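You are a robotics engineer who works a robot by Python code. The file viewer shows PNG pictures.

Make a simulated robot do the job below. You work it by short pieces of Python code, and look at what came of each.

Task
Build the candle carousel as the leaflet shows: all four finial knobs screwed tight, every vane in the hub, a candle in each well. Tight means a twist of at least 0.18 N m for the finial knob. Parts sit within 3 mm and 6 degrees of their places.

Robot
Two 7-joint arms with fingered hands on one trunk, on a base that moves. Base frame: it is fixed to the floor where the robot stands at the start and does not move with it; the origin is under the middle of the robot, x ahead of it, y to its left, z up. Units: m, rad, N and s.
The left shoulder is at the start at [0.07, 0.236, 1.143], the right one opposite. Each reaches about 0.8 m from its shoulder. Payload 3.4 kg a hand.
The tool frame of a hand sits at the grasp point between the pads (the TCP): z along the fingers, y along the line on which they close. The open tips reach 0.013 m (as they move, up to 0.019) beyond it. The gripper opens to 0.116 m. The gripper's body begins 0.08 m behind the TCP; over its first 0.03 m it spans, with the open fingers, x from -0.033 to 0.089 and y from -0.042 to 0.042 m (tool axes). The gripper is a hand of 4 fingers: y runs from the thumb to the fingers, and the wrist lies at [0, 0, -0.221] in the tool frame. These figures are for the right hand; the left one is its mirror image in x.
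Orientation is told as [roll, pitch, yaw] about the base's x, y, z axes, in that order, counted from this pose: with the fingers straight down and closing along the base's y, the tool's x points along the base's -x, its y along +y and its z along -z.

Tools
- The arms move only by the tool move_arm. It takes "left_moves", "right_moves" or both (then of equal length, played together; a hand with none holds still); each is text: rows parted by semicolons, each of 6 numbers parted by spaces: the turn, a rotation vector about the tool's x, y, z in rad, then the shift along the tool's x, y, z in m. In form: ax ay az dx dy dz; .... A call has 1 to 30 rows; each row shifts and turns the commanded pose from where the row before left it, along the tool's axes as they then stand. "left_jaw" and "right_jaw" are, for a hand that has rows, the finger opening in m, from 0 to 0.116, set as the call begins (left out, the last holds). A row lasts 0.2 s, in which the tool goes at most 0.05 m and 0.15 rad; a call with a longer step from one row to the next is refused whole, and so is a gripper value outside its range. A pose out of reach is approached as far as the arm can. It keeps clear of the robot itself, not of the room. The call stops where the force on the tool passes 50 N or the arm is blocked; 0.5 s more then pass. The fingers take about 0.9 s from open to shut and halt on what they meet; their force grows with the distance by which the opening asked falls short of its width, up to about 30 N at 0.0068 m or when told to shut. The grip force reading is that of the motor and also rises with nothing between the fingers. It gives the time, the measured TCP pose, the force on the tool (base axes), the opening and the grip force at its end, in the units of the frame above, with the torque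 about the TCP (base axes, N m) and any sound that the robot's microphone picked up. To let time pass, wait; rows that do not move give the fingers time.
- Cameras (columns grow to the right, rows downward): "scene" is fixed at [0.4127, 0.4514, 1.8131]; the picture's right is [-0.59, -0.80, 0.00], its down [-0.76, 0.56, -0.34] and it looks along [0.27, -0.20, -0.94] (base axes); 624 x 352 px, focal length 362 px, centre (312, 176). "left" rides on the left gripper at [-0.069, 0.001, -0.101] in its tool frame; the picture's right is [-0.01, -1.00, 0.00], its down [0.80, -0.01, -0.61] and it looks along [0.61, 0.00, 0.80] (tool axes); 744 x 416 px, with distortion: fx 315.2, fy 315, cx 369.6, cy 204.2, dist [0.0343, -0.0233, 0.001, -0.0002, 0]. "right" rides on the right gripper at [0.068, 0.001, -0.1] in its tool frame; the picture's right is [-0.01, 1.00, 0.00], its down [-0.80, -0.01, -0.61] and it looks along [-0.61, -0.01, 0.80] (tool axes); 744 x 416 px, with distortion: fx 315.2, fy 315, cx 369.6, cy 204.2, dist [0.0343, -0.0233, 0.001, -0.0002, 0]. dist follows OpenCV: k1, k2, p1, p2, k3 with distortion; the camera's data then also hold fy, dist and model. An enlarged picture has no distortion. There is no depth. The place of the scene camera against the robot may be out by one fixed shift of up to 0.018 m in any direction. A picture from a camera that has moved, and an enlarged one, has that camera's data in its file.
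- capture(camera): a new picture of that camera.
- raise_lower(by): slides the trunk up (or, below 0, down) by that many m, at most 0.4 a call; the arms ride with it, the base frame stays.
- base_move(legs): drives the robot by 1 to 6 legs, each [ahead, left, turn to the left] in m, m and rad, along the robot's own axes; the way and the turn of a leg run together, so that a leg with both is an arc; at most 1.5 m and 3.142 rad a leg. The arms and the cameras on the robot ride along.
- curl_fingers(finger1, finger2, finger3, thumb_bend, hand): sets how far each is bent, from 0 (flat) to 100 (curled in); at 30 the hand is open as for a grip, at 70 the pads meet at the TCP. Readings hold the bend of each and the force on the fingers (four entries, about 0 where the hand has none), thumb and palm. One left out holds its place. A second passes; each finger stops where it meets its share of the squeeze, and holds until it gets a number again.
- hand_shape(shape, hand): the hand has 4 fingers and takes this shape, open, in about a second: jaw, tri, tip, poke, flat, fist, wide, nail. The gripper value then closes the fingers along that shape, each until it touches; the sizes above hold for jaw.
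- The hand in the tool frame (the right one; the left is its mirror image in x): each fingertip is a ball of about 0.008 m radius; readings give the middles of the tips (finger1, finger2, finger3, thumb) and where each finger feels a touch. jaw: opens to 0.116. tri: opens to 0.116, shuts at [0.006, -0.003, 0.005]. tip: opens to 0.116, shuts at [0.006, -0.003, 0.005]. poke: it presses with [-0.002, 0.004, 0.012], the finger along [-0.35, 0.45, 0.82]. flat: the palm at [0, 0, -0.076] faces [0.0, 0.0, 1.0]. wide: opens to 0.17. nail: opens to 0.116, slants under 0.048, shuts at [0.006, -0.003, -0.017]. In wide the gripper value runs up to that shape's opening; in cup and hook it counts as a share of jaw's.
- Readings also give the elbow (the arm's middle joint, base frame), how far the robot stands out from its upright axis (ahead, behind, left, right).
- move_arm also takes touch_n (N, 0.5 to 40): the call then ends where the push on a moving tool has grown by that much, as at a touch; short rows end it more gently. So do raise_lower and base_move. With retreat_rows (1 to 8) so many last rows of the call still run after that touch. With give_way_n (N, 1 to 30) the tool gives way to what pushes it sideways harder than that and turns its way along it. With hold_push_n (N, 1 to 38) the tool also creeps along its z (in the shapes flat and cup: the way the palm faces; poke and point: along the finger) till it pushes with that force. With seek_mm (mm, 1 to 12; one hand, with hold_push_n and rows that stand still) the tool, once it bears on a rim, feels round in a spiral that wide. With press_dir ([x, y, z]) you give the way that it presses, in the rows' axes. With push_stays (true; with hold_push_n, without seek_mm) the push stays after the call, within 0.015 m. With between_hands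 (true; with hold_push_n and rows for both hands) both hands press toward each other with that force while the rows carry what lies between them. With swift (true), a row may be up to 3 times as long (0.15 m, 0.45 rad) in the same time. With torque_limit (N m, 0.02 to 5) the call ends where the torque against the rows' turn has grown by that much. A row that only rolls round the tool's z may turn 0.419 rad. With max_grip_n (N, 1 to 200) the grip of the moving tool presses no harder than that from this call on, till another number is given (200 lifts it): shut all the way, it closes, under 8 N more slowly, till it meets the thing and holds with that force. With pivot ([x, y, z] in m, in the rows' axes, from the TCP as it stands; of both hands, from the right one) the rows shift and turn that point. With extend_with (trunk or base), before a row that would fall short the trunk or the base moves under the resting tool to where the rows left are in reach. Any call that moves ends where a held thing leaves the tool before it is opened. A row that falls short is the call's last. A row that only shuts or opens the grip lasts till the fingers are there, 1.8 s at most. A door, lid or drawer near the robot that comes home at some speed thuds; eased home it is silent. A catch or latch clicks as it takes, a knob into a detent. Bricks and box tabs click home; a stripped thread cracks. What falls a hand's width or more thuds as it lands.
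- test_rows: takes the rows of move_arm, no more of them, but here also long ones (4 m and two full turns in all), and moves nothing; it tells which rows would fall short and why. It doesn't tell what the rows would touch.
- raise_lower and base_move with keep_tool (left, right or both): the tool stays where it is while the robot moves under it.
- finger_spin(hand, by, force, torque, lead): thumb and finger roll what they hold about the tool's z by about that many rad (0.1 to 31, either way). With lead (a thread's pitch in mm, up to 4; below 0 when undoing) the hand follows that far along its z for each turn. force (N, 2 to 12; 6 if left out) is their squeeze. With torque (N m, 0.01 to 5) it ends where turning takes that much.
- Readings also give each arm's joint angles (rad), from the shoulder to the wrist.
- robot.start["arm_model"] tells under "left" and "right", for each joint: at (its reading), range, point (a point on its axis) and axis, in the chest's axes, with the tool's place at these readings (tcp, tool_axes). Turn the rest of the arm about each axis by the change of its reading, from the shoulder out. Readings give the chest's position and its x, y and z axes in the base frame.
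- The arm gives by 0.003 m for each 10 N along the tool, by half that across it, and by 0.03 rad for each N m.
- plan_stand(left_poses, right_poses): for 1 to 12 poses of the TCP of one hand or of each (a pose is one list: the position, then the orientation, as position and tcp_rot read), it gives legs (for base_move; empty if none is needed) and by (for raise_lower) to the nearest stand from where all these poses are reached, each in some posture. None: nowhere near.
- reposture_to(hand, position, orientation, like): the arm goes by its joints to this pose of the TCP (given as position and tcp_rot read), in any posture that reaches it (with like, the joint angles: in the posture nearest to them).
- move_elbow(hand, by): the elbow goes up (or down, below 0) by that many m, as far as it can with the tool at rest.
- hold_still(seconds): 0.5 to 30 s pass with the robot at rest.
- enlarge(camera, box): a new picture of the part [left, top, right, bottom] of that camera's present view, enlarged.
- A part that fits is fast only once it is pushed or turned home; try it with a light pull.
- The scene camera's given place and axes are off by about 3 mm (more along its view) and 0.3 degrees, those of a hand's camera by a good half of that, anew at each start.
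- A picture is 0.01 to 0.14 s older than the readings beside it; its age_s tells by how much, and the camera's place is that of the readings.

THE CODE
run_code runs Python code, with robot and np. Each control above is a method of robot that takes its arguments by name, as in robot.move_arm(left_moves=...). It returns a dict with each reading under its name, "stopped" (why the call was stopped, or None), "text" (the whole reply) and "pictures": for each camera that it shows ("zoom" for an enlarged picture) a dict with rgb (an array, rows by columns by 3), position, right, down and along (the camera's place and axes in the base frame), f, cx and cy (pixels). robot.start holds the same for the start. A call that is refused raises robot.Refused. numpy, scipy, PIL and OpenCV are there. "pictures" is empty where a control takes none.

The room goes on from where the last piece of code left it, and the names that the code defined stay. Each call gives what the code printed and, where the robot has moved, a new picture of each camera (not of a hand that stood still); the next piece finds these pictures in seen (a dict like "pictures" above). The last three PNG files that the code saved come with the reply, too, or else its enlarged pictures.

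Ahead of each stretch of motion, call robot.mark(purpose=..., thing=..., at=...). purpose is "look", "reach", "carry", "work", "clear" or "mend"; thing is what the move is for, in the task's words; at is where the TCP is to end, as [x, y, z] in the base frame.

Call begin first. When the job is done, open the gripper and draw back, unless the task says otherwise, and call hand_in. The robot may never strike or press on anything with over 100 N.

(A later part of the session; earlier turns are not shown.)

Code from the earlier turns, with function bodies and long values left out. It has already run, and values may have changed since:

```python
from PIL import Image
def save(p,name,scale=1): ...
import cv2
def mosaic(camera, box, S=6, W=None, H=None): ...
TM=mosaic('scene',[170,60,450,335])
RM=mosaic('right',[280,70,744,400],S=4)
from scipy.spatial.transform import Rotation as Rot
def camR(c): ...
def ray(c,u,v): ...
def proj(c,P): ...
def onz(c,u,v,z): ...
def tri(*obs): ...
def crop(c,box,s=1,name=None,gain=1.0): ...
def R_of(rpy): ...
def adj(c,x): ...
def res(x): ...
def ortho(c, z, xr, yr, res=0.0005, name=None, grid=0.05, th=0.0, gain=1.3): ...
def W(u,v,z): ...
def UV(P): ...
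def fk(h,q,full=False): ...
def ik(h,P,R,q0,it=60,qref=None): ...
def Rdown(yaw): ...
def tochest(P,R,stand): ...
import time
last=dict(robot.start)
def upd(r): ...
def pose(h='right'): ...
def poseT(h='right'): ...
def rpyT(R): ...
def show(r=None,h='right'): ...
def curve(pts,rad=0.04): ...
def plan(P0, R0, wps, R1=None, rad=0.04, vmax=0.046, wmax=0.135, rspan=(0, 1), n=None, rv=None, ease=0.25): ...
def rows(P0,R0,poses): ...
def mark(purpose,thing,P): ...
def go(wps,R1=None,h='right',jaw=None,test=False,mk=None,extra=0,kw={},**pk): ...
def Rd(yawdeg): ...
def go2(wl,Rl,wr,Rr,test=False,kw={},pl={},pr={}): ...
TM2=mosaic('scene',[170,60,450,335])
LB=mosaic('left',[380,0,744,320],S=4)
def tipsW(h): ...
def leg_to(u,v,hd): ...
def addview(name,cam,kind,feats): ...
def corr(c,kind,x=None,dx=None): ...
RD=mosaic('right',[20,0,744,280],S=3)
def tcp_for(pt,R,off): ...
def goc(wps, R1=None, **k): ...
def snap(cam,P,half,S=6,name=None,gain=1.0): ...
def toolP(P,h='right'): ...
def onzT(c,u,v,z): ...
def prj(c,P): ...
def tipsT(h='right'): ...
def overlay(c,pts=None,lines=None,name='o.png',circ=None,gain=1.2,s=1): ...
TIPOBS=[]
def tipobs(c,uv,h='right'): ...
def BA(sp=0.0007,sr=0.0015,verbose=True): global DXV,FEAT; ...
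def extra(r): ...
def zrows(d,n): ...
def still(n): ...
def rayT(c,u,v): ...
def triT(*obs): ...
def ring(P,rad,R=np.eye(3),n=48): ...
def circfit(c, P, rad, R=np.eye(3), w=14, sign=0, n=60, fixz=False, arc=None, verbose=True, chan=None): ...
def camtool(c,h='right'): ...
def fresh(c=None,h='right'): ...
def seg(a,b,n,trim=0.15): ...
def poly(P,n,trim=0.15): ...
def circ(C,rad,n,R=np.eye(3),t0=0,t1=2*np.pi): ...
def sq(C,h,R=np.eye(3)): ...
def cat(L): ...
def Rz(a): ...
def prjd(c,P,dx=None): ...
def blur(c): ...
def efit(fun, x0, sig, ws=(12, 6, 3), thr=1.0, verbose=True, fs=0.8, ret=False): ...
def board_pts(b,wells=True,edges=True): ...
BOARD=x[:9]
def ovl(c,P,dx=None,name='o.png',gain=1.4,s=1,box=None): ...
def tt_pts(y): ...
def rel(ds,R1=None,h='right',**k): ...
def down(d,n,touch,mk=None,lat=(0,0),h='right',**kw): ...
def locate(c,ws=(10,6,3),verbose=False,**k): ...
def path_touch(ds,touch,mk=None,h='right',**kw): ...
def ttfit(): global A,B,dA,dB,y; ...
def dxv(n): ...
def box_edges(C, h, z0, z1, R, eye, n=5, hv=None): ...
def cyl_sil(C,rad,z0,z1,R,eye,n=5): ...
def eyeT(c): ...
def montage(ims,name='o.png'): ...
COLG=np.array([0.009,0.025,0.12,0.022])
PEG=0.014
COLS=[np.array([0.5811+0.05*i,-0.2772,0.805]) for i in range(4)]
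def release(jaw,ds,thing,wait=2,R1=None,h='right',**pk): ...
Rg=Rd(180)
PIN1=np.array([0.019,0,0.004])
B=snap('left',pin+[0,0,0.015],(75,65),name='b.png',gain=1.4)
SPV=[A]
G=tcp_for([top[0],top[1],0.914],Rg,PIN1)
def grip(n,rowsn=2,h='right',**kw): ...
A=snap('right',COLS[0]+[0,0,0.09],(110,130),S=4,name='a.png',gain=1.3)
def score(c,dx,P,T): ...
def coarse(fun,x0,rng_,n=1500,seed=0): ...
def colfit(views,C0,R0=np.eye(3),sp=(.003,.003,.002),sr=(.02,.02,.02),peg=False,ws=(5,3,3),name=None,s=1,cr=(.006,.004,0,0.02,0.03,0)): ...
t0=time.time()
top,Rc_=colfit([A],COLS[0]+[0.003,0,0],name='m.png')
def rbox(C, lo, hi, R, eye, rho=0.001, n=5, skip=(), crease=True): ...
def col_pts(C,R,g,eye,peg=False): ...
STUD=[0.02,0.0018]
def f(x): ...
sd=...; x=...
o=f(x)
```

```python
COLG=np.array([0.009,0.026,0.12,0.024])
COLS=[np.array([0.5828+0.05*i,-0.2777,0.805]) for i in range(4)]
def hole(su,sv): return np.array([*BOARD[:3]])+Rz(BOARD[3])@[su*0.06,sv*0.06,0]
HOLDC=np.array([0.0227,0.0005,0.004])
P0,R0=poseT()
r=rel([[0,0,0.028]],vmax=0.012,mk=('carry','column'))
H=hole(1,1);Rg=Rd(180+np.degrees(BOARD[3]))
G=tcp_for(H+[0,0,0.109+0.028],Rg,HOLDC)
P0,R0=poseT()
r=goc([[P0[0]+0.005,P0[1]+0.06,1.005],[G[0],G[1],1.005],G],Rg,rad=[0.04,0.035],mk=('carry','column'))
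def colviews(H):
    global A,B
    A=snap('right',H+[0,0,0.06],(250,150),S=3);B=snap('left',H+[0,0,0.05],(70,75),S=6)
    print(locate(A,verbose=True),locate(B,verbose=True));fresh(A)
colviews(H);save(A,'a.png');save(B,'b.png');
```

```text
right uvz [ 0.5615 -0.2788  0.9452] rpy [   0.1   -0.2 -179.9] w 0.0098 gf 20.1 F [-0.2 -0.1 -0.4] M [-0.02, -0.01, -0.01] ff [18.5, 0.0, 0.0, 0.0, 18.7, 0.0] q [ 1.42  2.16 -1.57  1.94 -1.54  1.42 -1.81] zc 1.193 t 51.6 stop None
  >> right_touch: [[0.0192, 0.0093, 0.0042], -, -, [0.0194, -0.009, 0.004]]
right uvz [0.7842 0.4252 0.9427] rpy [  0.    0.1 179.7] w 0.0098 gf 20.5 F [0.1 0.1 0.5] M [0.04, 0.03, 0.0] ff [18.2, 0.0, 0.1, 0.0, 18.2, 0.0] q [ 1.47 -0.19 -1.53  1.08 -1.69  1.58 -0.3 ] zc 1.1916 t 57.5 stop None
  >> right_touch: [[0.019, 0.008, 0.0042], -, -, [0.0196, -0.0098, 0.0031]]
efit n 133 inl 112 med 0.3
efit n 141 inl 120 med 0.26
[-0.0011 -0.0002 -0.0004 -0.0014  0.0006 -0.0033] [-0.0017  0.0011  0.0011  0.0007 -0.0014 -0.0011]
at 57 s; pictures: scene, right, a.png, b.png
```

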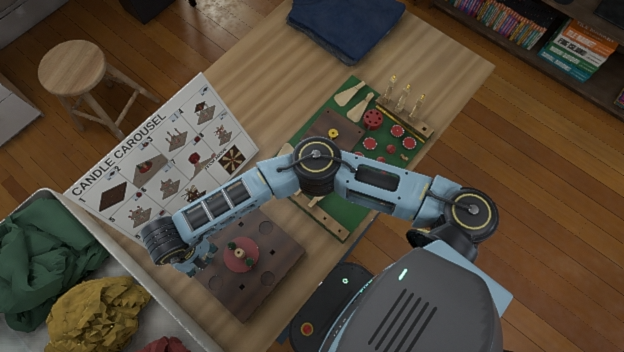

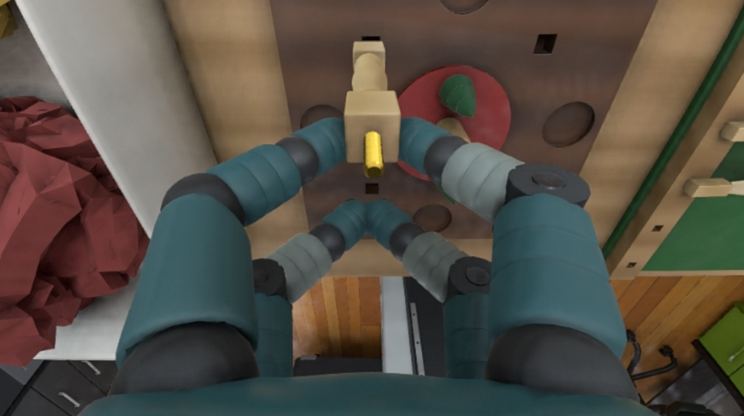

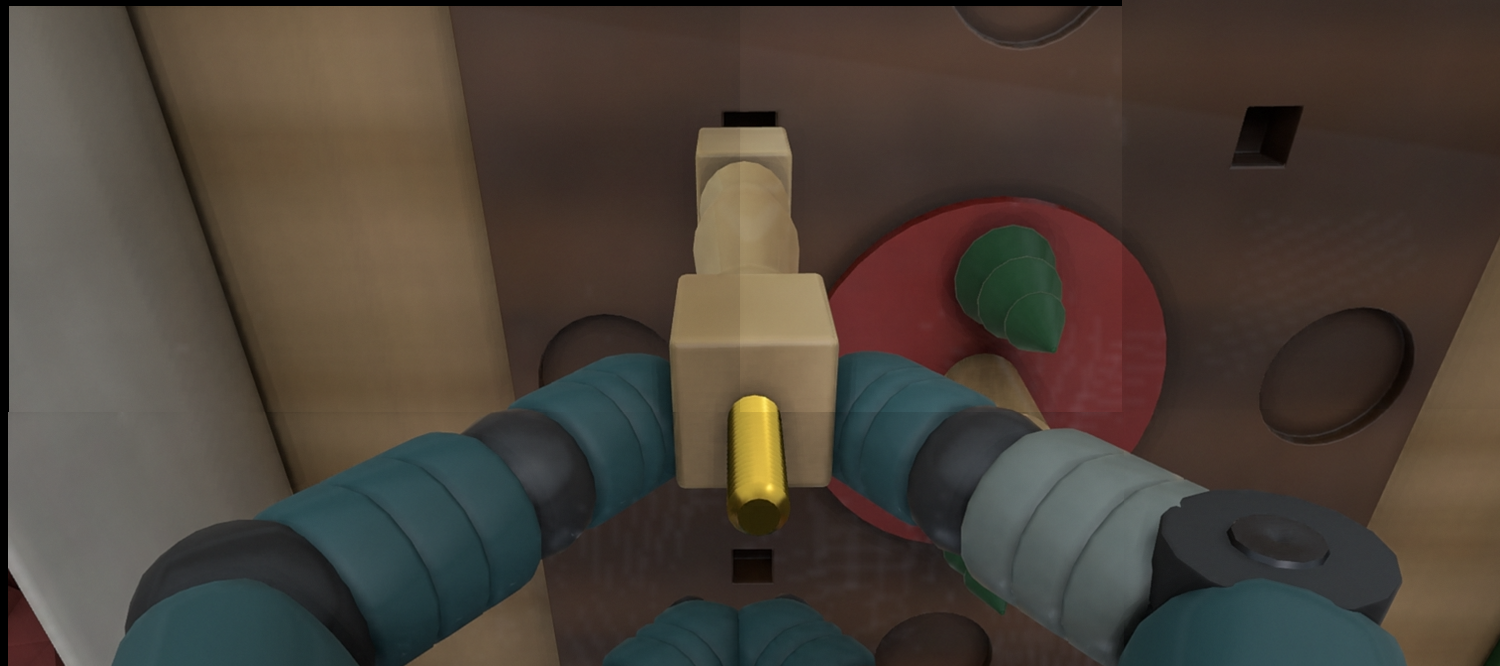

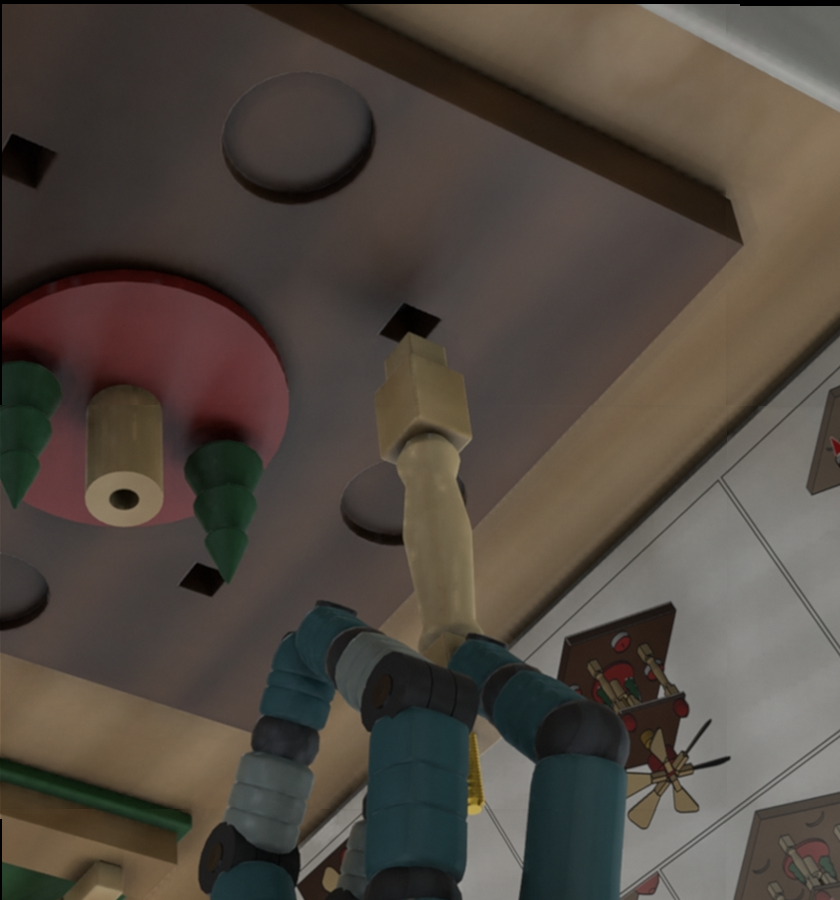

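```python
def col_pts(C,R,g,eye,peg=False):
    h,hb,H,ht=g;rho=0.0015
    if peg:
        L=[rbox(C,[-h,-h,0],[h,h,hb],R,eye,rho,n=7),rbox(C,[-.006,-.006,-PEG],[.006,.006,0.0],R,eye,0.0008,n=5)]
    else:
        L=[rbox(C,[-h,-h,0],[h,h,hb],R,eye,rho),rbox(C,[-h,-h,H-ht],[h,h,H],R,eye,rho),cyl_sil(C,0.003,H+0.002,H+0.017,R,eye),circ(C+R@[0,0,H+STUD[0]],STUD[1],12,R)]
    return cat(L)
def colhand(H):
    P0,R0=poseT();C0=P0+R0@HOLDC+A['dx'][:3]-[0,0,0.109]
    top,R=colfit([A,B],C0,peg=True,cr=(.003,.003,.002,0.02,0.02,0),sr=(.02,.02,.03))
    C=top-R@[0,0,0.109];pe=C-R@[0,0,PEG]
    print('peg end - hole',pe-H,'in tool',toolP(top-A['dx'][:3]))
    ims=[]
    for c,s,hw in((A,1.5,(130,260)),(B,3,(70,130))):
        P,T=col_pts(C,R,COLG,eyeT(c),c is B);P=np.vstack([P,poly(sq(H,0.0062,Rz(BOARD[3])),5)[0]]);m=prjd(c,C+R@[0,0,0.1 if c is A else 0],c['dx'])[0].astype(int)
        ims.append(ovl(c,P,c['dx'],None,s=s,box=[max(0,m[0]-hw[0]),max(0,m[1]-hw[1]),m[0]+hw[0],m[1]+hw[1]]))
    montage(ims,'m.png');return top,R,pe
top,Rc_,pe=colhand(H)
```

```text
efit n 176 inl 96 med 0.91
col grip pt [0.8068 0.4256 0.9376] rot deg [ 0.89  0.44 -0.86] sd [0.0001 0.     0.0002 0.0007 0.0012 0.0071]
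peg end - hole [-0.001   0.002   0.0122] in tool [0.024  0.0012 0.0062]
at 57 s; pictures: m.png
```

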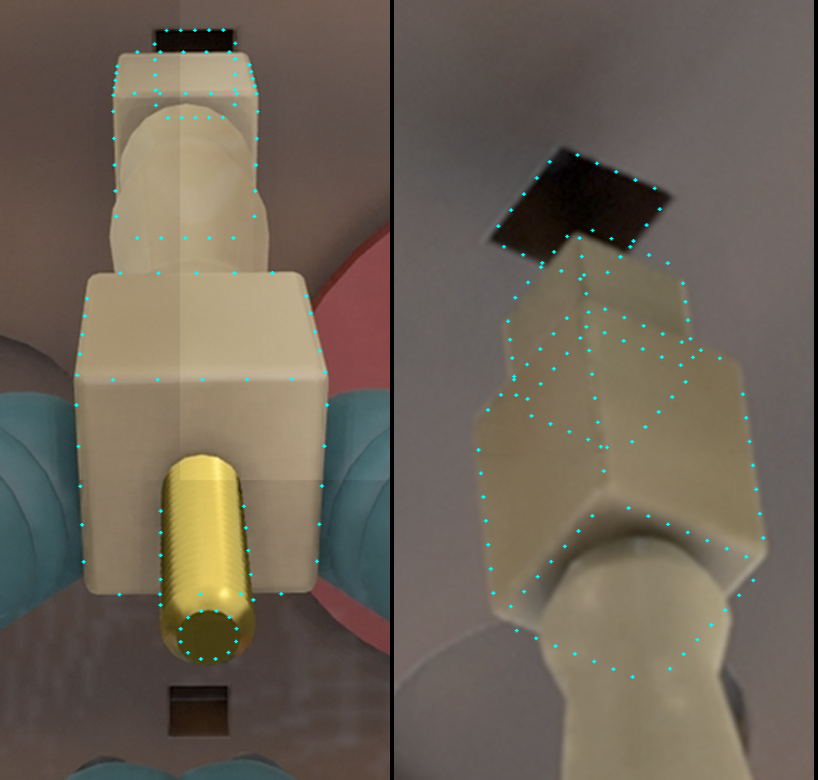

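View /workdir/runs/start0/m.png

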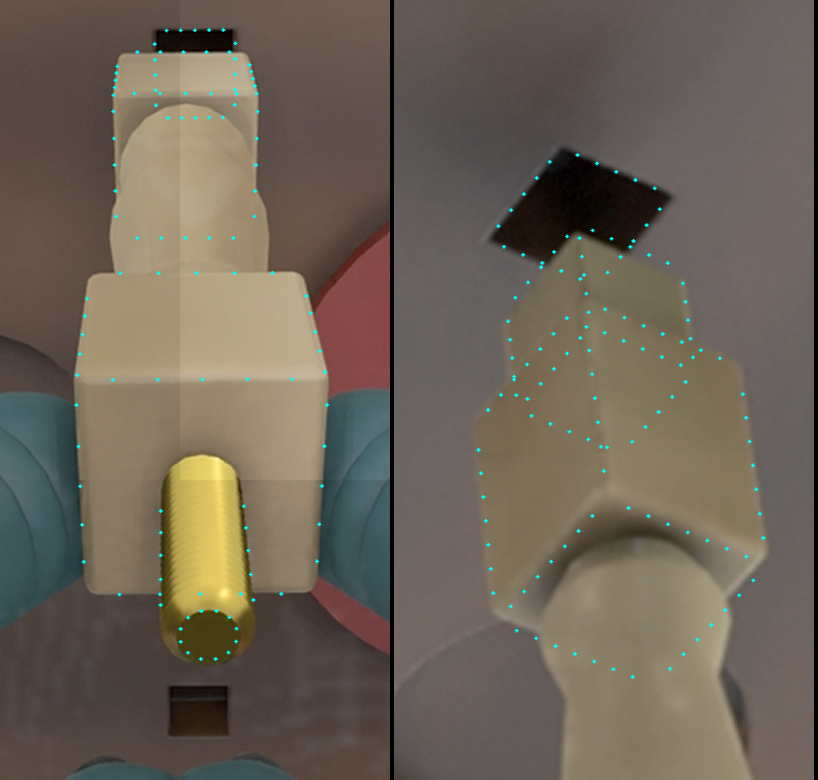

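```python
PEG=0.012;COLG=np.array([0.009,0.024,0.12,0.024])
top,Rc_,pe=colhand(H)
def align_rows(pe,Rpart,target,Rwant,steps,dx):
    # turn the held part about its peg end into Rwant and take the end through target+[0,0,dz] for dz in steps
    P0,R0=poseT();Pt=P0+dx[:3];dR=Rot.from_matrix(Rwant@Rpart.T).as_rotvec();ps=[]
    for fr,dz in steps:
        Rr=Rot.from_rotvec(dR*fr).as_matrix();e=np.r_[pe[:2]+(target[:2]-pe[:2])*fr,target[2]+dz]
        ps.append((e+Rr@(Pt-pe)-dx[:3],Rr@R0))
    return P0,R0,ps
def insert(pe,Rpart,target,Rwant,depth,thing,touch=6,gap=0.004,step=0.002,over=0.002,**kw):
    z0=pe[2]-target[2]
    steps=[(0.5,z0+(gap-z0)*0.35),(1,z0+(gap-z0)*0.7),(1,gap)]+[(1,z) for z in np.linspace(gap,-depth-over,int(np.ceil((gap+depth+over)/step))+1)[1:]]
    P0,R0,ps=align_rows(pe,Rpart,target,Rwant,steps,A['dx'])
    mark('carry',thing,ps[-1][0]+[0,0,over])
    r=upd(robot.move_arm(right_moves=rows(P0,R0,ps),touch_n=touch,**kw));show();extra(r);print('sunk about',P0[2]-poseT()[0][2]-z0);return r
r=insert(pe,Rc_,H,Rz(BOARD[3]),PEG,'column')
colviews(H);top,Rc_,pe=colhand(H)
```

```text
efit n 168 inl 92 med 0.81
col grip pt [0.8072 0.4256 0.9386] rot deg [ 0.86  0.61 -0.52] sd [0.0001 0.     0.0002 0.0007 0.0013 0.007 ]
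peg end - hole [-0.0009  0.0019  0.0152] in tool [0.0245 0.0013 0.0051]
right uvz [0.7846 0.4267 0.9299] rpy [   0.9    0.8 -179.8] w 0.0091 gf 19.8 F [-0.2  0.7  1.2] M [0.0, -0.02, 0.0] ff [18.9, 0.0, 0.0, 0.0, 18.9, 0.1] q [ 1.46 -0.21 -1.56  1.07 -1.71  1.56 -0.3 ] zc 1.1915 t 59.4 stop stopped in row 7 (right hand): the force on the tool changed by as much as was asked; the commanded pose now lies on the row's line, as far along as the tool got
  >> right_touch: [[0.0188, 0.0082, 0.0039], -, -, [0.0194, -0.01, 0.004]]
  >> stopped in row 7 (right hand): the force on the tool changed by as much as was asked; the commanded pose now lies on the row's line, as far along as the tool got
sunk about -0.001033449870853631
efit n 138 inl 99 med 0.41
efit n 137 inl 121 med 0.25
[-0.001  -0.0005 -0.0004 -0.0005  0.0006 -0.0013] [-0.0018  0.0011  0.001   0.0007 -0.0016 -0.001 ]
efit n 164 inl 84 med 0.95
col grip pt [0.8071 0.4268 0.9254] rot deg [-1.78  0.81 -0.48] sd [0.0001 0.     0.0002 0.0012 0.0016 0.008 ]
peg end - hole [-0.0015 -0.0024  0.002 ] in tool [0.0241 0.0003 0.0055]
at 59 s; pictures: scene, right, m.png
```

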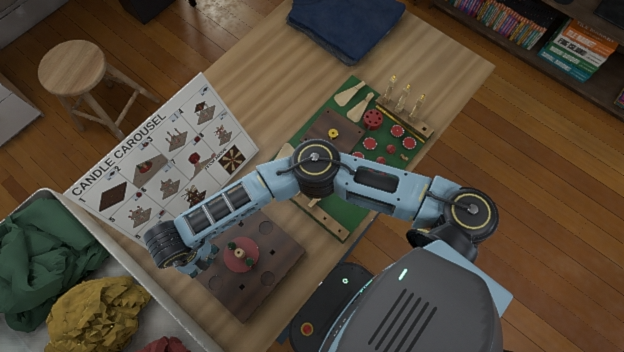

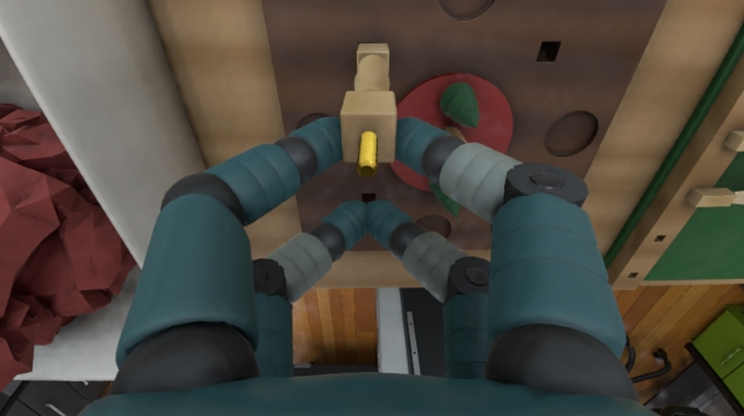

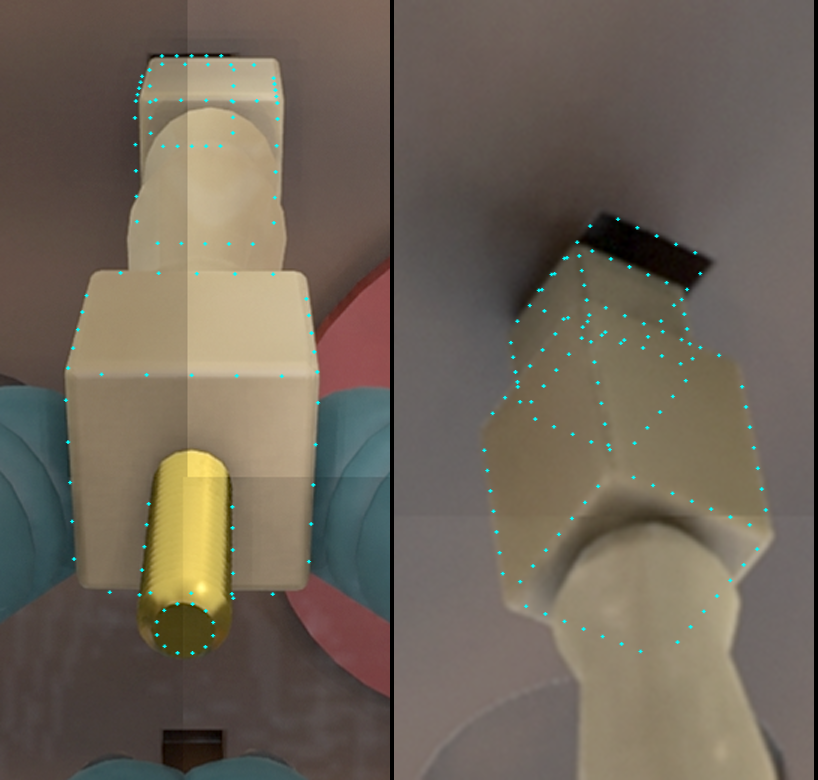

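```python
print(last['right_fingertips'],last['right_bend'])
r=rel([[0,0,0.003]],vmax=0.002,mk=('mend','column'));print(last['right_fingertips'],last['right_bend'])
colviews(H);top,Rc_,pe=colhand(H)
```

```text
[[0.0192, 0.0124, 0.0029], [-0.0191, 0.0032, 0.0044], [-0.0194, -0.006, 0.0034], [0.019, -0.014, 0.0041]] [67.0, 72.0, 71.0, 65.0]
right uvz [0.7845 0.4258 0.9321] rpy [   1.     0.7 -179.8] w 0.0091 gf 19.8 F [ 0.2 -0.3 -0.3] M [0.02, 0.02, -0.01] ff [18.4, 0.0, 0.0, 0.0, 18.3, 0.0] q [ 1.46 -0.2  -1.55  1.08 -1.7   1.56 -0.3 ] zc 1.1916 t 60.2 stop None
  >> right_touch: [[0.0186, 0.008, 0.0033], -, -, [0.0194, -0.0103, 0.0035]]
[[0.0192, 0.0124, 0.0029], [-0.0191, 0.0032, 0.0044], [-0.0194, -0.006, 0.0034], [0.019, -0.014, 0.0041]] [67.0, 72.0, 71.0, 65.0]
efit n 137 inl 92 med 0.39
efit n 138 inl 116 med 0.24
[-0.0013 -0.0014 -0.0009 -0.0016  0.0006 -0.0013] [-0.0016  0.0011  0.0009  0.0005 -0.0015 -0.0011]
efit n 165 inl 78 med 1.08
col grip pt [0.8067 0.4263 0.9287] rot deg [-1.    1.33  0.29] sd [0.0001 0.     0.0002 0.0011 0.0013 0.0074]
peg end - hole [-0.0029 -0.0013  0.0053] in tool [0.0247 0.0005 0.0034]
at 60 s; pictures: scene, m.png
```

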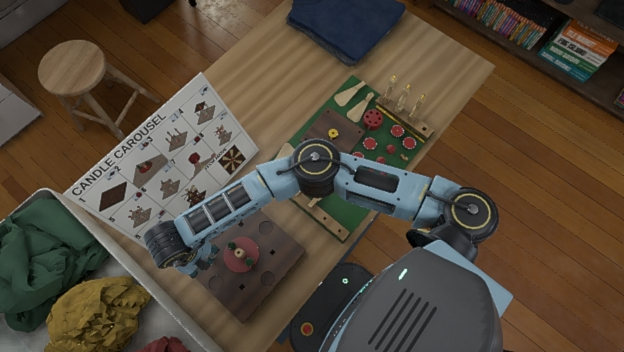

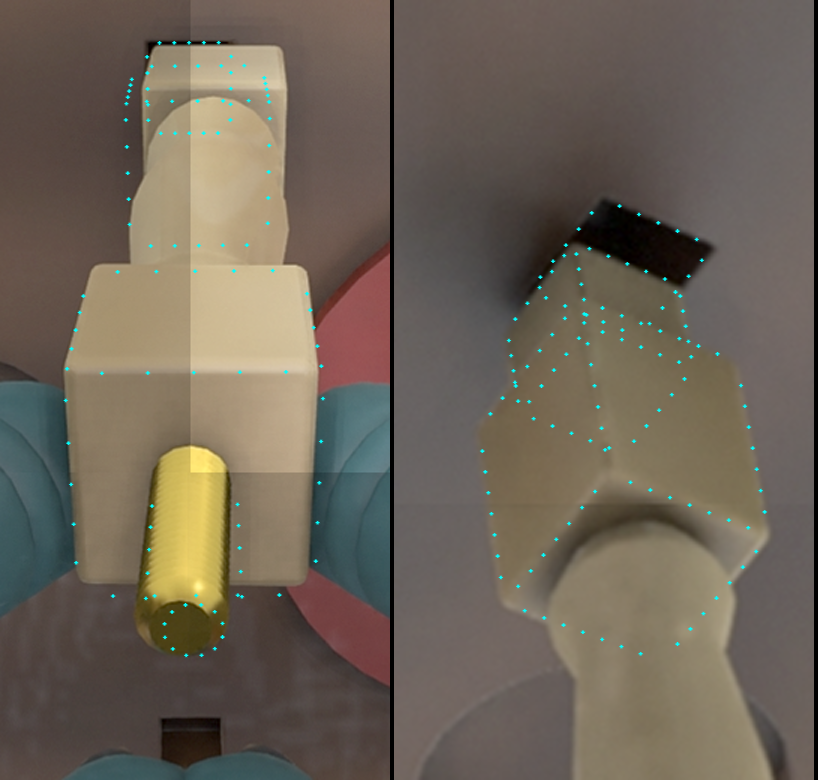

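```python
def visible(P,C,R,eye,boxes):
    # drop points that lie behind any of the boxes (local lo,hi)
    p=(P-C)@R;e=R.T@(eye-C);d=e-p;ok=np.ones(len(P),bool)
    for lo,hi in boxes:
        with np.errstate(divide='ignore',invalid='ignore'):
            t0=(np.array(lo)+0.0006-p)/d;t1=(np.array(hi)-0.0006-p)/d
        a=np.minimum(t0,t1).max(1);b=np.maximum(t0,t1).min(1);ok&=~((b>a+1e-4)&(b>1e-3))
    return ok
CB=[([-.009,-.009,0],[.009,.009,.024]),([-.0075,-.0075,.024],[.0075,.0075,.096]),([-.009,-.009,.096],[.009,.009,.12]),([-.0032,-.0032,.12],[.0032,.0032,.139])]
_cache={}
def col_parts(C,R,eye,kind):
    h,hb,H,ht=COLG;rho=0.0015
    foot=[rbox(C,[-h,-h,0],[h,h,hb],R,eye,rho,n=8)]
    if kind!='right': foot.append(rbox(C,[-.006,-.006,-PEG],[.006,.006,0.0],R,eye,0.0008,n=6,skip=[(a,s,1) for a in(0,1) for s in(1,-1)]))
    head=[rbox(C,[-h,-h,H-ht],[h,h,H],R,eye,rho,n=6),cyl_sil(C,0.003,H+0.002,H+0.017,R,eye),circ(C+R@[0,0,H+STUD[0]],STUD[1],12,R)]
    return cat(foot),cat(head)
def colfit(views,top0,R0=np.eye(3),rt=0.004,rf=0.007,rz=0.002,inhole=False):
    C0=top0-R0@[0,0,0.109];M=[]
    for c in views:
        ft,hd=col_parts(C0,R0,eyeT(c),c['kind']);m1=visible(ft[0],C0,R0,eyeT(c),CB);m2=visible(hd[0],C0,R0,eyeT(c),CB[2:]) if c['kind']=='right' else np.zeros(len(hd[0]),bool)
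        if inhole: m1&=ft[0][:,2]>BOARD[2]+0.001
        M.append((c,(ft[0][m1],ft[1][m1]),(hd[0][m2],hd[1][m2])))
    xh=coarse(lambda x:[(c,c.get('dx'),hd[0]+x,hd[1]) for c,ft,hd in M if len(hd[0])],np.zeros(3),(rt,rt,rz),n=900)
    xf=coarse(lambda x:[(c,c.get('dx'),ft[0]+x,ft[1]) for c,ft,hd in M],np.zeros(3),(rf,rf,rz if len(views)>1 else 0),n=2500)
    w=np.cross([0,0,1.],xh-xf)/0.1;w[2]=0
    def f(x):
        Rr=Rot.from_rotvec(x[3:]).as_matrix();o=[]
        for c,ft,hd in M:
            P=np.vstack([ft[0],hd[0]]);T=np.vstack([ft[1],hd[1]]);o.append((c,c.get('dx'),top0+x[:3]+(P-top0)@Rr.T,T@Rr.T))
        return o
    x,sd=efit(f,np.r_[xh[:2],(xh[2]+xf[2])/2,w],[.003,.003,.002,.03,.03,.03],ws=(7,4,3),ret=True)
    R=Rot.from_rotvec(x[3:]).as_matrix()@R0;top=top0+x[:3]
    print('col grip pt',top,'rot deg',np.degrees(Rot.from_matrix(R).as_rotvec()).round(2))
    return top,R,f(x)
def colhand(H,inhole=False):
    global HOLDC
    P0,R0=poseT();top,R,o=colfit([A,B],P0+R0@HOLDC+A['dx'][:3],inhole=inhole)
    C=top-R@[0,0,0.109];pe=C-R@[0,0,PEG];HOLDC=toolP(top-A['dx'][:3])
    print('peg end - hole',pe-H,'in tool',HOLDC)
    ims=[]
    for (c,dx,P,T),s,hw in zip(o,(1.2,2.5),((130,260),(70,130))):
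        P=np.vstack([P,poly(sq(H,0.0062,Rz(BOARD[3])),5)[0]]);m=prjd(c,C+R@[0,0,0.1 if c is A else 0],c['dx'])[0].astype(int)
        ims.append(ovl(c,P,c['dx'],None,s=s,box=[max(0,m[0]-hw[0]),max(0,m[1]-hw[1]),m[0]+hw[0],m[1]+hw[1]]))
    montage(ims,'m.png');return top,R,pe
def montage(ims,name='m.png'):
    H=max(i.shape[0] for i in ims);Image.fromarray(np.hstack([np.pad(i,((0,H-i.shape[0]),(0,4),(0,0))) for i in ims])).save(name)
HOLDC=np.array([0.024,0,0.005]);t0=time.time();top,Rc_,pe=colhand(H);print(time.time()-t0)
```

```text
efit n 177 inl 104 med 0.9
col grip pt [0.8058 0.4263 0.9252] rot deg [-2.35 -0.19 -0.63]
peg end - hole [-0.0006 -0.0042  0.0019] in tool [0.0238 0.0005 0.0068]
4.482626914978027
at 60 s; pictures: m.png
```

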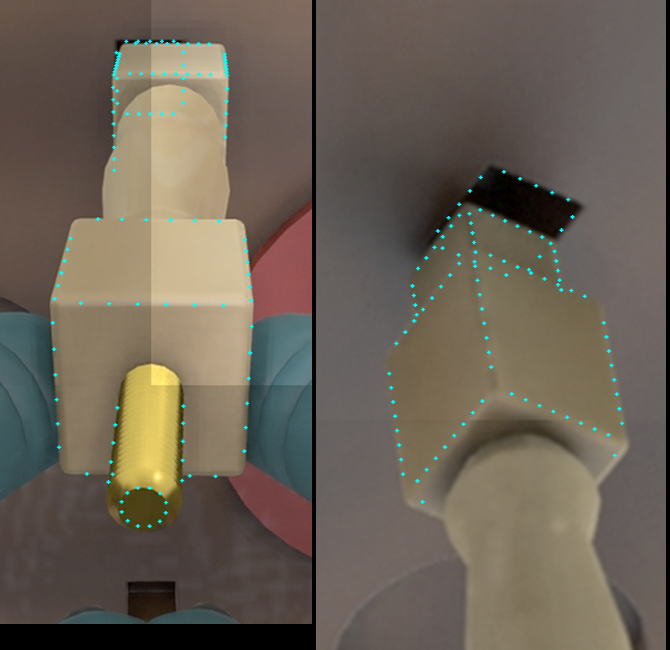

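```python
def hover(pe,Rpart,target,Rwant,gap,thing,n=3,purpose='carry'):
    z0=pe[2]-target[2];fr=[0.5-0.5*np.cos(np.pi*(i+1)/n) for i in range(n)]
    P0,R0,ps=align_rows(pe,Rpart,target,Rwant,[(a,z0+(gap-z0)*a) for a in fr],A['dx'])
    mark(purpose,thing,ps[-1][0]);r=upd(robot.move_arm(right_moves=rows(P0,R0,ps)));show();extra(r);return r
r=hover(pe,Rc_,H,Rz(BOARD[3]),0.002,'column',purpose='mend');print(last['right_fingertips'])
colviews(H);top,Rc_,pe=colhand(H)
```

```text
right uvz [0.7837 0.425  0.9319] rpy [  -1.4    0.5 -179.4] w 0.0093 gf 19.9 F [ 0.1 -0.  -0.5] M [-0.03, 0.0, 0.01] ff [18.3, 0.1, 0.0, 0.0, 18.4, 0.1] q [ 1.45 -0.17 -1.54  1.12 -1.7   1.54 -0.3 ] zc 1.1916 t 61.1 stop None
  >> right_touch: [[0.0187, 0.0083, 0.004], -, -, [0.0195, -0.0102, 0.0037]]
[[0.0192, 0.0124, 0.0029], [-0.0191, 0.0032, 0.0044], [-0.0194, -0.006, 0.0034], [0.019, -0.014, 0.0041]]
efit n 141 inl 100 med 0.5
efit n 130 inl 116 med 0.23
[-0.002  -0.0008  0.0002 -0.0008  0.0015 -0.0023] [-0.0016  0.0011  0.0011  0.0006 -0.0016 -0.0013]
efit n 173 inl 114 med 0.83
col grip pt [0.8064 0.4266 0.9261] rot deg [-0.16 -0.02  0.09]
peg end - hole [-0.0004  0.0007  0.0027] in tool [0.0236 0.0003 0.0069]
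at 61 s; pictures: scene, m.png
```

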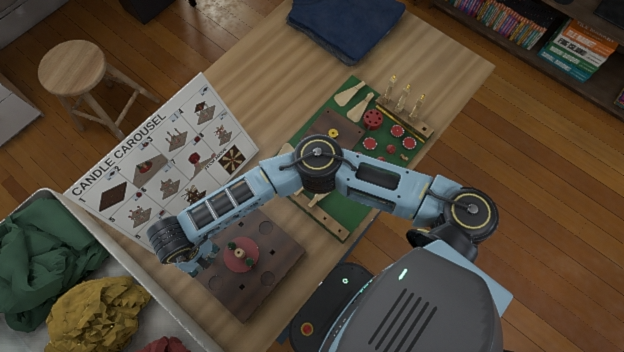

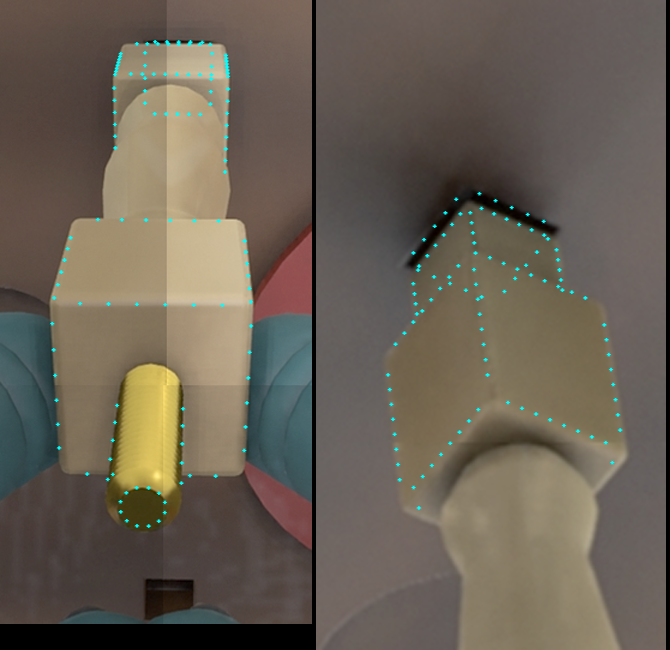

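```python
def push_in(pe,Rpart,target,Rwant,depth,thing,touch=3,step=0.002,over=0.0015,**kw):
    z0=pe[2]-target[2];zs=min(z0,0.003)
    steps=[(1,zs+(z0-zs)*0.4),(1,zs)]+[(1,z) for z in np.linspace(zs,-depth-over,int(np.ceil((zs+depth+over)/step))+1)[1:]]
    P0,R0,ps=align_rows(pe,Rpart,target,Rwant,steps,A['dx'])
    mark('carry',thing,ps[-1][0]+[0,0,over])
    r=upd(robot.move_arm(right_moves=rows(P0,R0,ps),touch_n=touch,**kw));show();extra(r);print('sunk about',round(P0[2]-poseT()[0][2]-z0,4));return r
r=push_in(pe,Rc_,H,Rz(BOARD[3]),PEG,'column');print(last['right_fingertips'])
colviews(H);top,Rc_,pe=colhand(H,True)
```

```text
right uvz [0.7847 0.4233 0.9178] rpy [  -1.4    0.5 -179.8] w 0.0095 gf 20.1 F [-0.   0.3  2. ] M [0.01, -0.05, 0.0] ff [19.3, 0.0, 0.0, 0.0, 19.5, 0.0] q [ 1.43 -0.16 -1.56  1.12 -1.72  1.51 -0.3 ] zc 1.1916 t 63.5 stop None
  >> right_touch: [[0.0197, 0.009, 0.0033], -, -, [0.0193, -0.0091, 0.0046]]
sunk about 0.0121
[[0.0192, 0.0124, 0.0029], [-0.0191, 0.0032, 0.0044], [-0.0194, -0.006, 0.0034], [0.019, -0.014, 0.0041]]
efit n 110 inl 85 med 0.54
efit n 130 inl 110 med 0.3
[-0.0012  0.0001 -0.0007 -0.0003  0.0006 -0.001 ] [-0.0017  0.0012  0.0011  0.0007 -0.0017 -0.0013]
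efit n 134 inl 84 med 0.65
col grip pt [0.8079 0.4238 0.9141] rot deg [ 0.76  0.55 -0.4 ]
peg end - hole [-0.0001 -0.0001 -0.0093] in tool [0.0248 0.0004 0.0039]
at 64 s; pictures: scene, right, m.png
```

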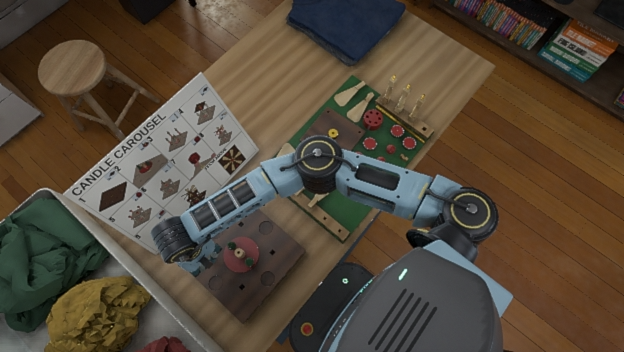

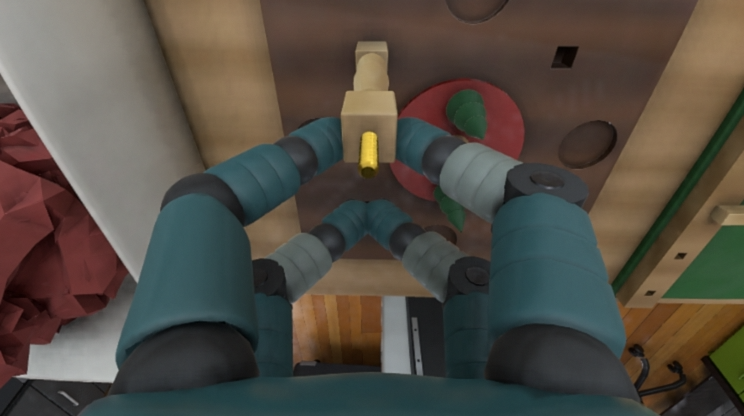

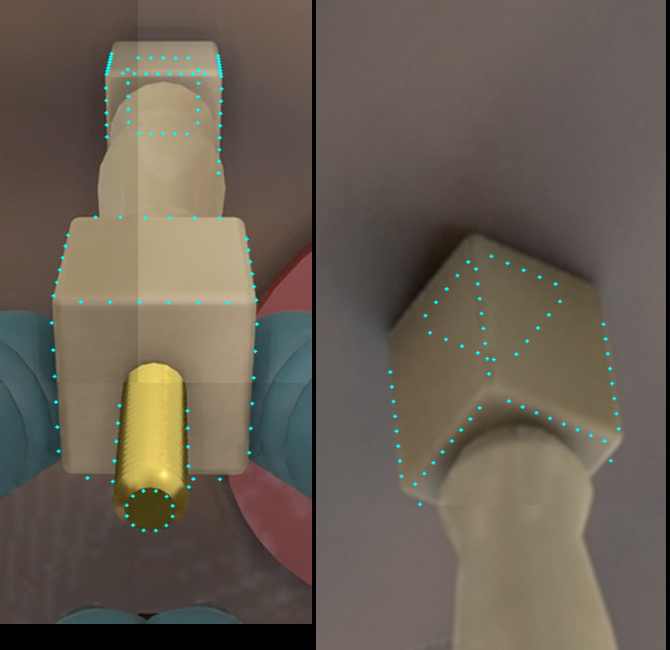

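```python
def col_parts(C,R,eye,kind):
    h,hb,H,ht=COLG;rho=0.0015
    foot=[rbox(C,[-h,-h,0],[h,h,hb],R,eye,rho,n=8)]
    if kind!='right' and not INHOLE: foot.append(rbox(C,[-.006,-.006,-PEG],[.006,.006,0.0],R,eye,0.0008,n=6,skip=[(a,s,1) for a in(0,1) for s in(1,-1)]))
    head=[rbox(C,[-h,-h,H-ht],[h,h,H],R,eye,rho,n=6),cyl_sil(C,0.003,H+0.002,H+0.017,R,eye),circ(C+R@[0,0,H+STUD[0]],STUD[1],12,R)]
    return cat(foot),cat(head)
INHOLE=True
top,Rc_,pe=colhand(H)
e=H[:2]-top[:2]
P0,R0=poseT();mark('work','column',P0+[e[0],e[1],-0.002])
rw=rows(P0,R0,[(P0+[e[0]*a,e[1]*a,0],R0) for a in(0.5,1,1,1,1,1,1)])
r=upd(robot.move_arm(right_moves=rw,hold_push_n=10));show();extra(r);print(last['right_fingertips'])
colviews(H);top,Rc_,pe=colhand(H)
```

```text
efit n 150 inl 112 med 0.52
col grip pt [0.807  0.4238 0.9117] rot deg [ 0.78  0.06 -0.4 ]
peg end - hole [ 0.0001 -0.     -0.0117] in tool [0.0239 0.0005 0.0063]
right uvz [0.7851 0.4246 0.9164] rpy [  -1.5    0.9 -179.8] w 0.0095 gf 19.8 F [-0.5 -0.5 10.4] M [0.01, -0.16, -0.01] ff [21.4, 0.1, 0.1, 0.1, 20.9, 0.1] q [ 1.43 -0.17 -1.56  1.11 -1.72  1.51 -0.3 ] zc 1.191 t 65.1 stop None
  >> right_mean force: [-0.82, -0.49, 8.96]
  >> right_touch: [[0.019, 0.0094, 0.0036], -, -, [0.019, -0.0091, 0.0038]]
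[[0.0192, 0.0124, 0.0029], [-0.0191, 0.0032, 0.0044], [-0.0194, -0.006, 0.0034], [0.019, -0.014, 0.0041]]
efit n 116 inl 83 med 0.42
efit n 131 inl 112 med 0.37
[ 0.0001 -0.0004  0.0001  0.0001 -0.0002 -0.0007] [-0.0016  0.0008  0.0008  0.002  -0.0016 -0.    ]
efit n 149 inl 111 med 0.54
col grip pt [0.8068 0.4256 0.9116] rot deg [-0.12 -0.08 -0.44]
peg end - hole [ 0.0002 -0.0002 -0.0118] in tool [0.024  0.0005 0.0057]
at 65 s; pictures: scene, m.png
```

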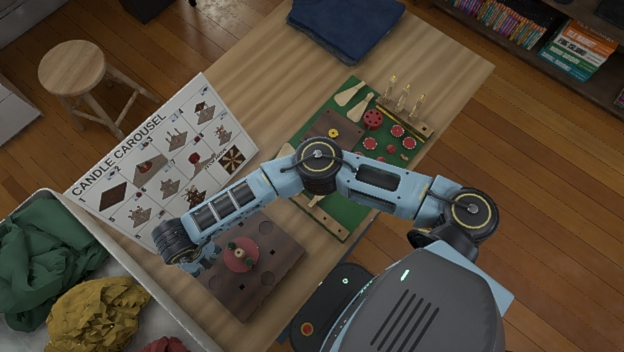

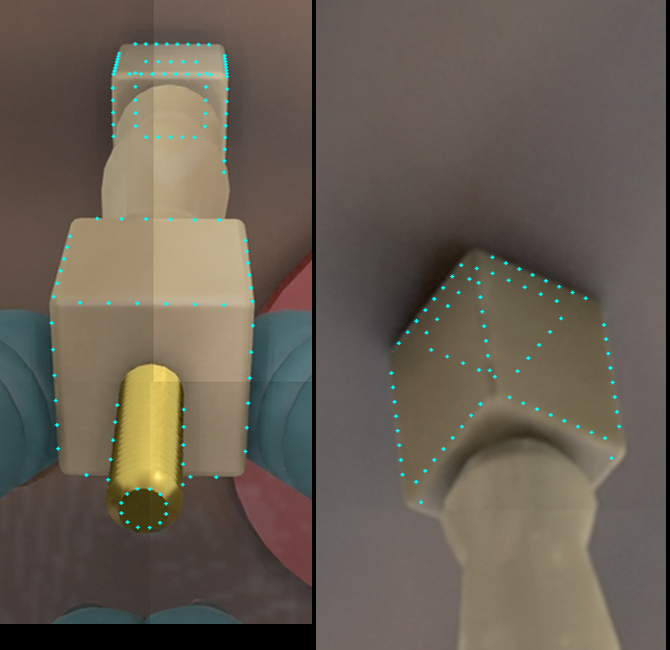

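```python
mark('work','column',poseT()[0]+[0,0,0.003])
r=upd(robot.move_arm(right_moves=zrows(-0.002,2)+'; '+still(3)));show();extra(r)
colviews(H);top,Rc_,pe=colhand(H)
```

```text
right uvz [0.7853 0.4242 0.9168] rpy [  -1.4    0.8 -179.8] w 0.0094 gf 20.0 F [ 0.3 -0.5  5.1] M [-0.01, -0.1, -0.02] ff [20.5, 0.0, 0.0, 0.1, 20.7, 0.1] q [ 1.43 -0.17 -1.56  1.12 -1.72  1.51 -0.3 ] zc 1.1928 t 66.2 stop None
  >> right_mean force: [-0.75, -0.16, 5.05]
  >> right_touch: [[0.0185, 0.0086, 0.0039], -, -, [0.0184, -0.0092, 0.0033]]
efit n 111 inl 78 med 0.45
efit n 128 inl 109 med 0.33
[-0.002  -0.0009  0.0004 -0.0008  0.0017 -0.0012] [-0.0017  0.0009  0.0007  0.0019 -0.0016 -0.    ]
efit n 156 inl 102 med 0.53
col grip pt [0.8074 0.4249 0.9129] rot deg [ 0.2  0.1 -0.1]
peg end - hole [ 0.0004 -0.0003 -0.0105] in tool [0.0243 0.0006 0.0049]
at 66 s; pictures: scene, m.png
```

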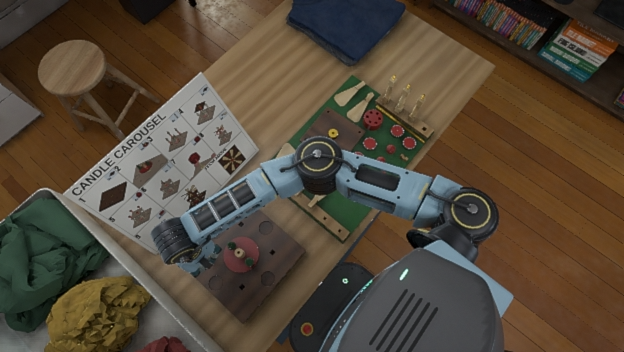

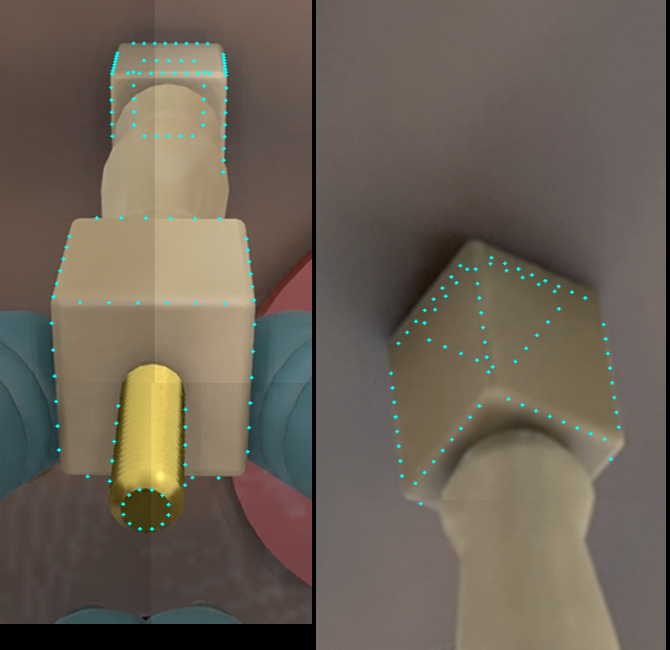

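```python
r=upd(robot.move_arm(right_moves=zrows(-0.0032,2)+'; '+still(3)));show();extra(r)
B0_=B;colviews(H)
def footcrop(c,H,s=3):
    m=prjd(c,H+[0,0,0.008],c['dx'])[0].astype(int);return ovl(c,sq(H,0.009,Rz(BOARD[3])),c['dx'],None,s=s,box=[m[0]-70,m[1]-70,m[0]+70,m[1]+90])
montage([footcrop(B0_,H),footcrop(B,H)])
```

```text
right uvz [0.7845 0.4247 0.917 ] rpy [  -1.4    0.5 -179.7] w 0.0094 gf 20.6 F [-0.5 -0.6  0.1] M [0.0, -0.01, -0.01] ff [19.9, 0.0, 0.0, 0.0, 19.7, 0.0] q [ 1.43 -0.17 -1.56  1.12 -1.72  1.51 -0.3 ] zc 1.1911 t 67.3 stop None
  >> right_mean force: [0.05, -0.15, 0.44]
  >> right_touch: [[0.0187, 0.0086, 0.0043], -, -, [0.0185, -0.0087, 0.0038]]
efit n 115 inl 82 med 0.43
efit n 131 inl 112 med 0.24
[-0.0014 -0.0007  0.     -0.0014  0.0004 -0.001 ] [-0.0016 -0.0003  0.0005  0.0006 -0.0007 -0.0002]
at 67 s; pictures: scene, m.png
```

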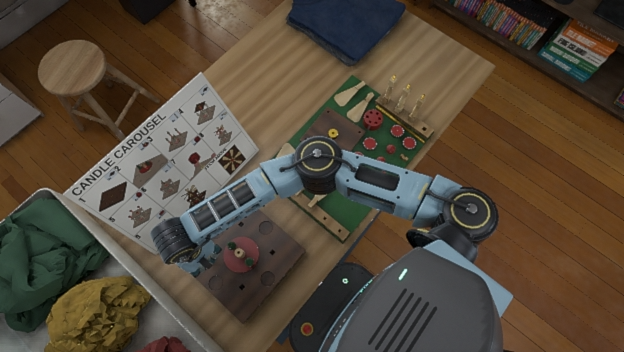

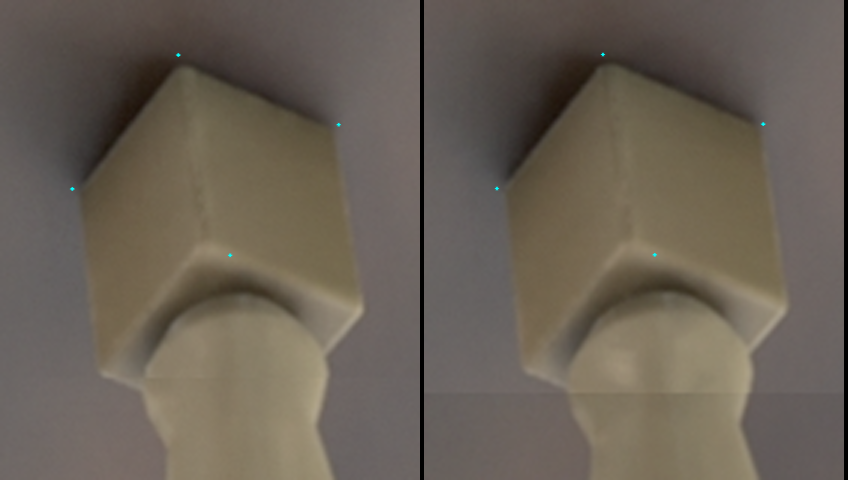

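```python
r=upd(robot.move_arm(right_moves=zrows(-0.002,2)+'; '+still(3)));show();extra(r)
B0_=B;colviews(H)
montage([footcrop(B0_,H),footcrop(B,H)])
```

```text
right uvz [0.7835 0.425  0.9191] rpy [  -1.4    0.5 -179.7] w 0.0094 gf 20.2 F [-0.1  0.3 -1.1] M [-0.03, 0.01, 0.01] ff [19.9, 0.0, 0.0, 0.0, 19.8, 0.1] q [ 1.43 -0.17 -1.56  1.12 -1.71  1.52 -0.3 ] zc 1.1911 t 68.4 stop None
  >> right_mean force: [0.11, -0.1, -0.15]
  >> right_touch: [[0.0186, 0.0089, 0.0045], -, -, [0.019, -0.0088, 0.0042]]
efit n 118 inl 83 med 0.42
efit n 127 inl 106 med 0.25
[-0.0016 -0.0006 -0.0013 -0.0009  0.0012 -0.0007] [-0.0015 -0.0004  0.0005  0.0006 -0.0007 -0.0001]
at 68 s; pictures: scene, m.png
```

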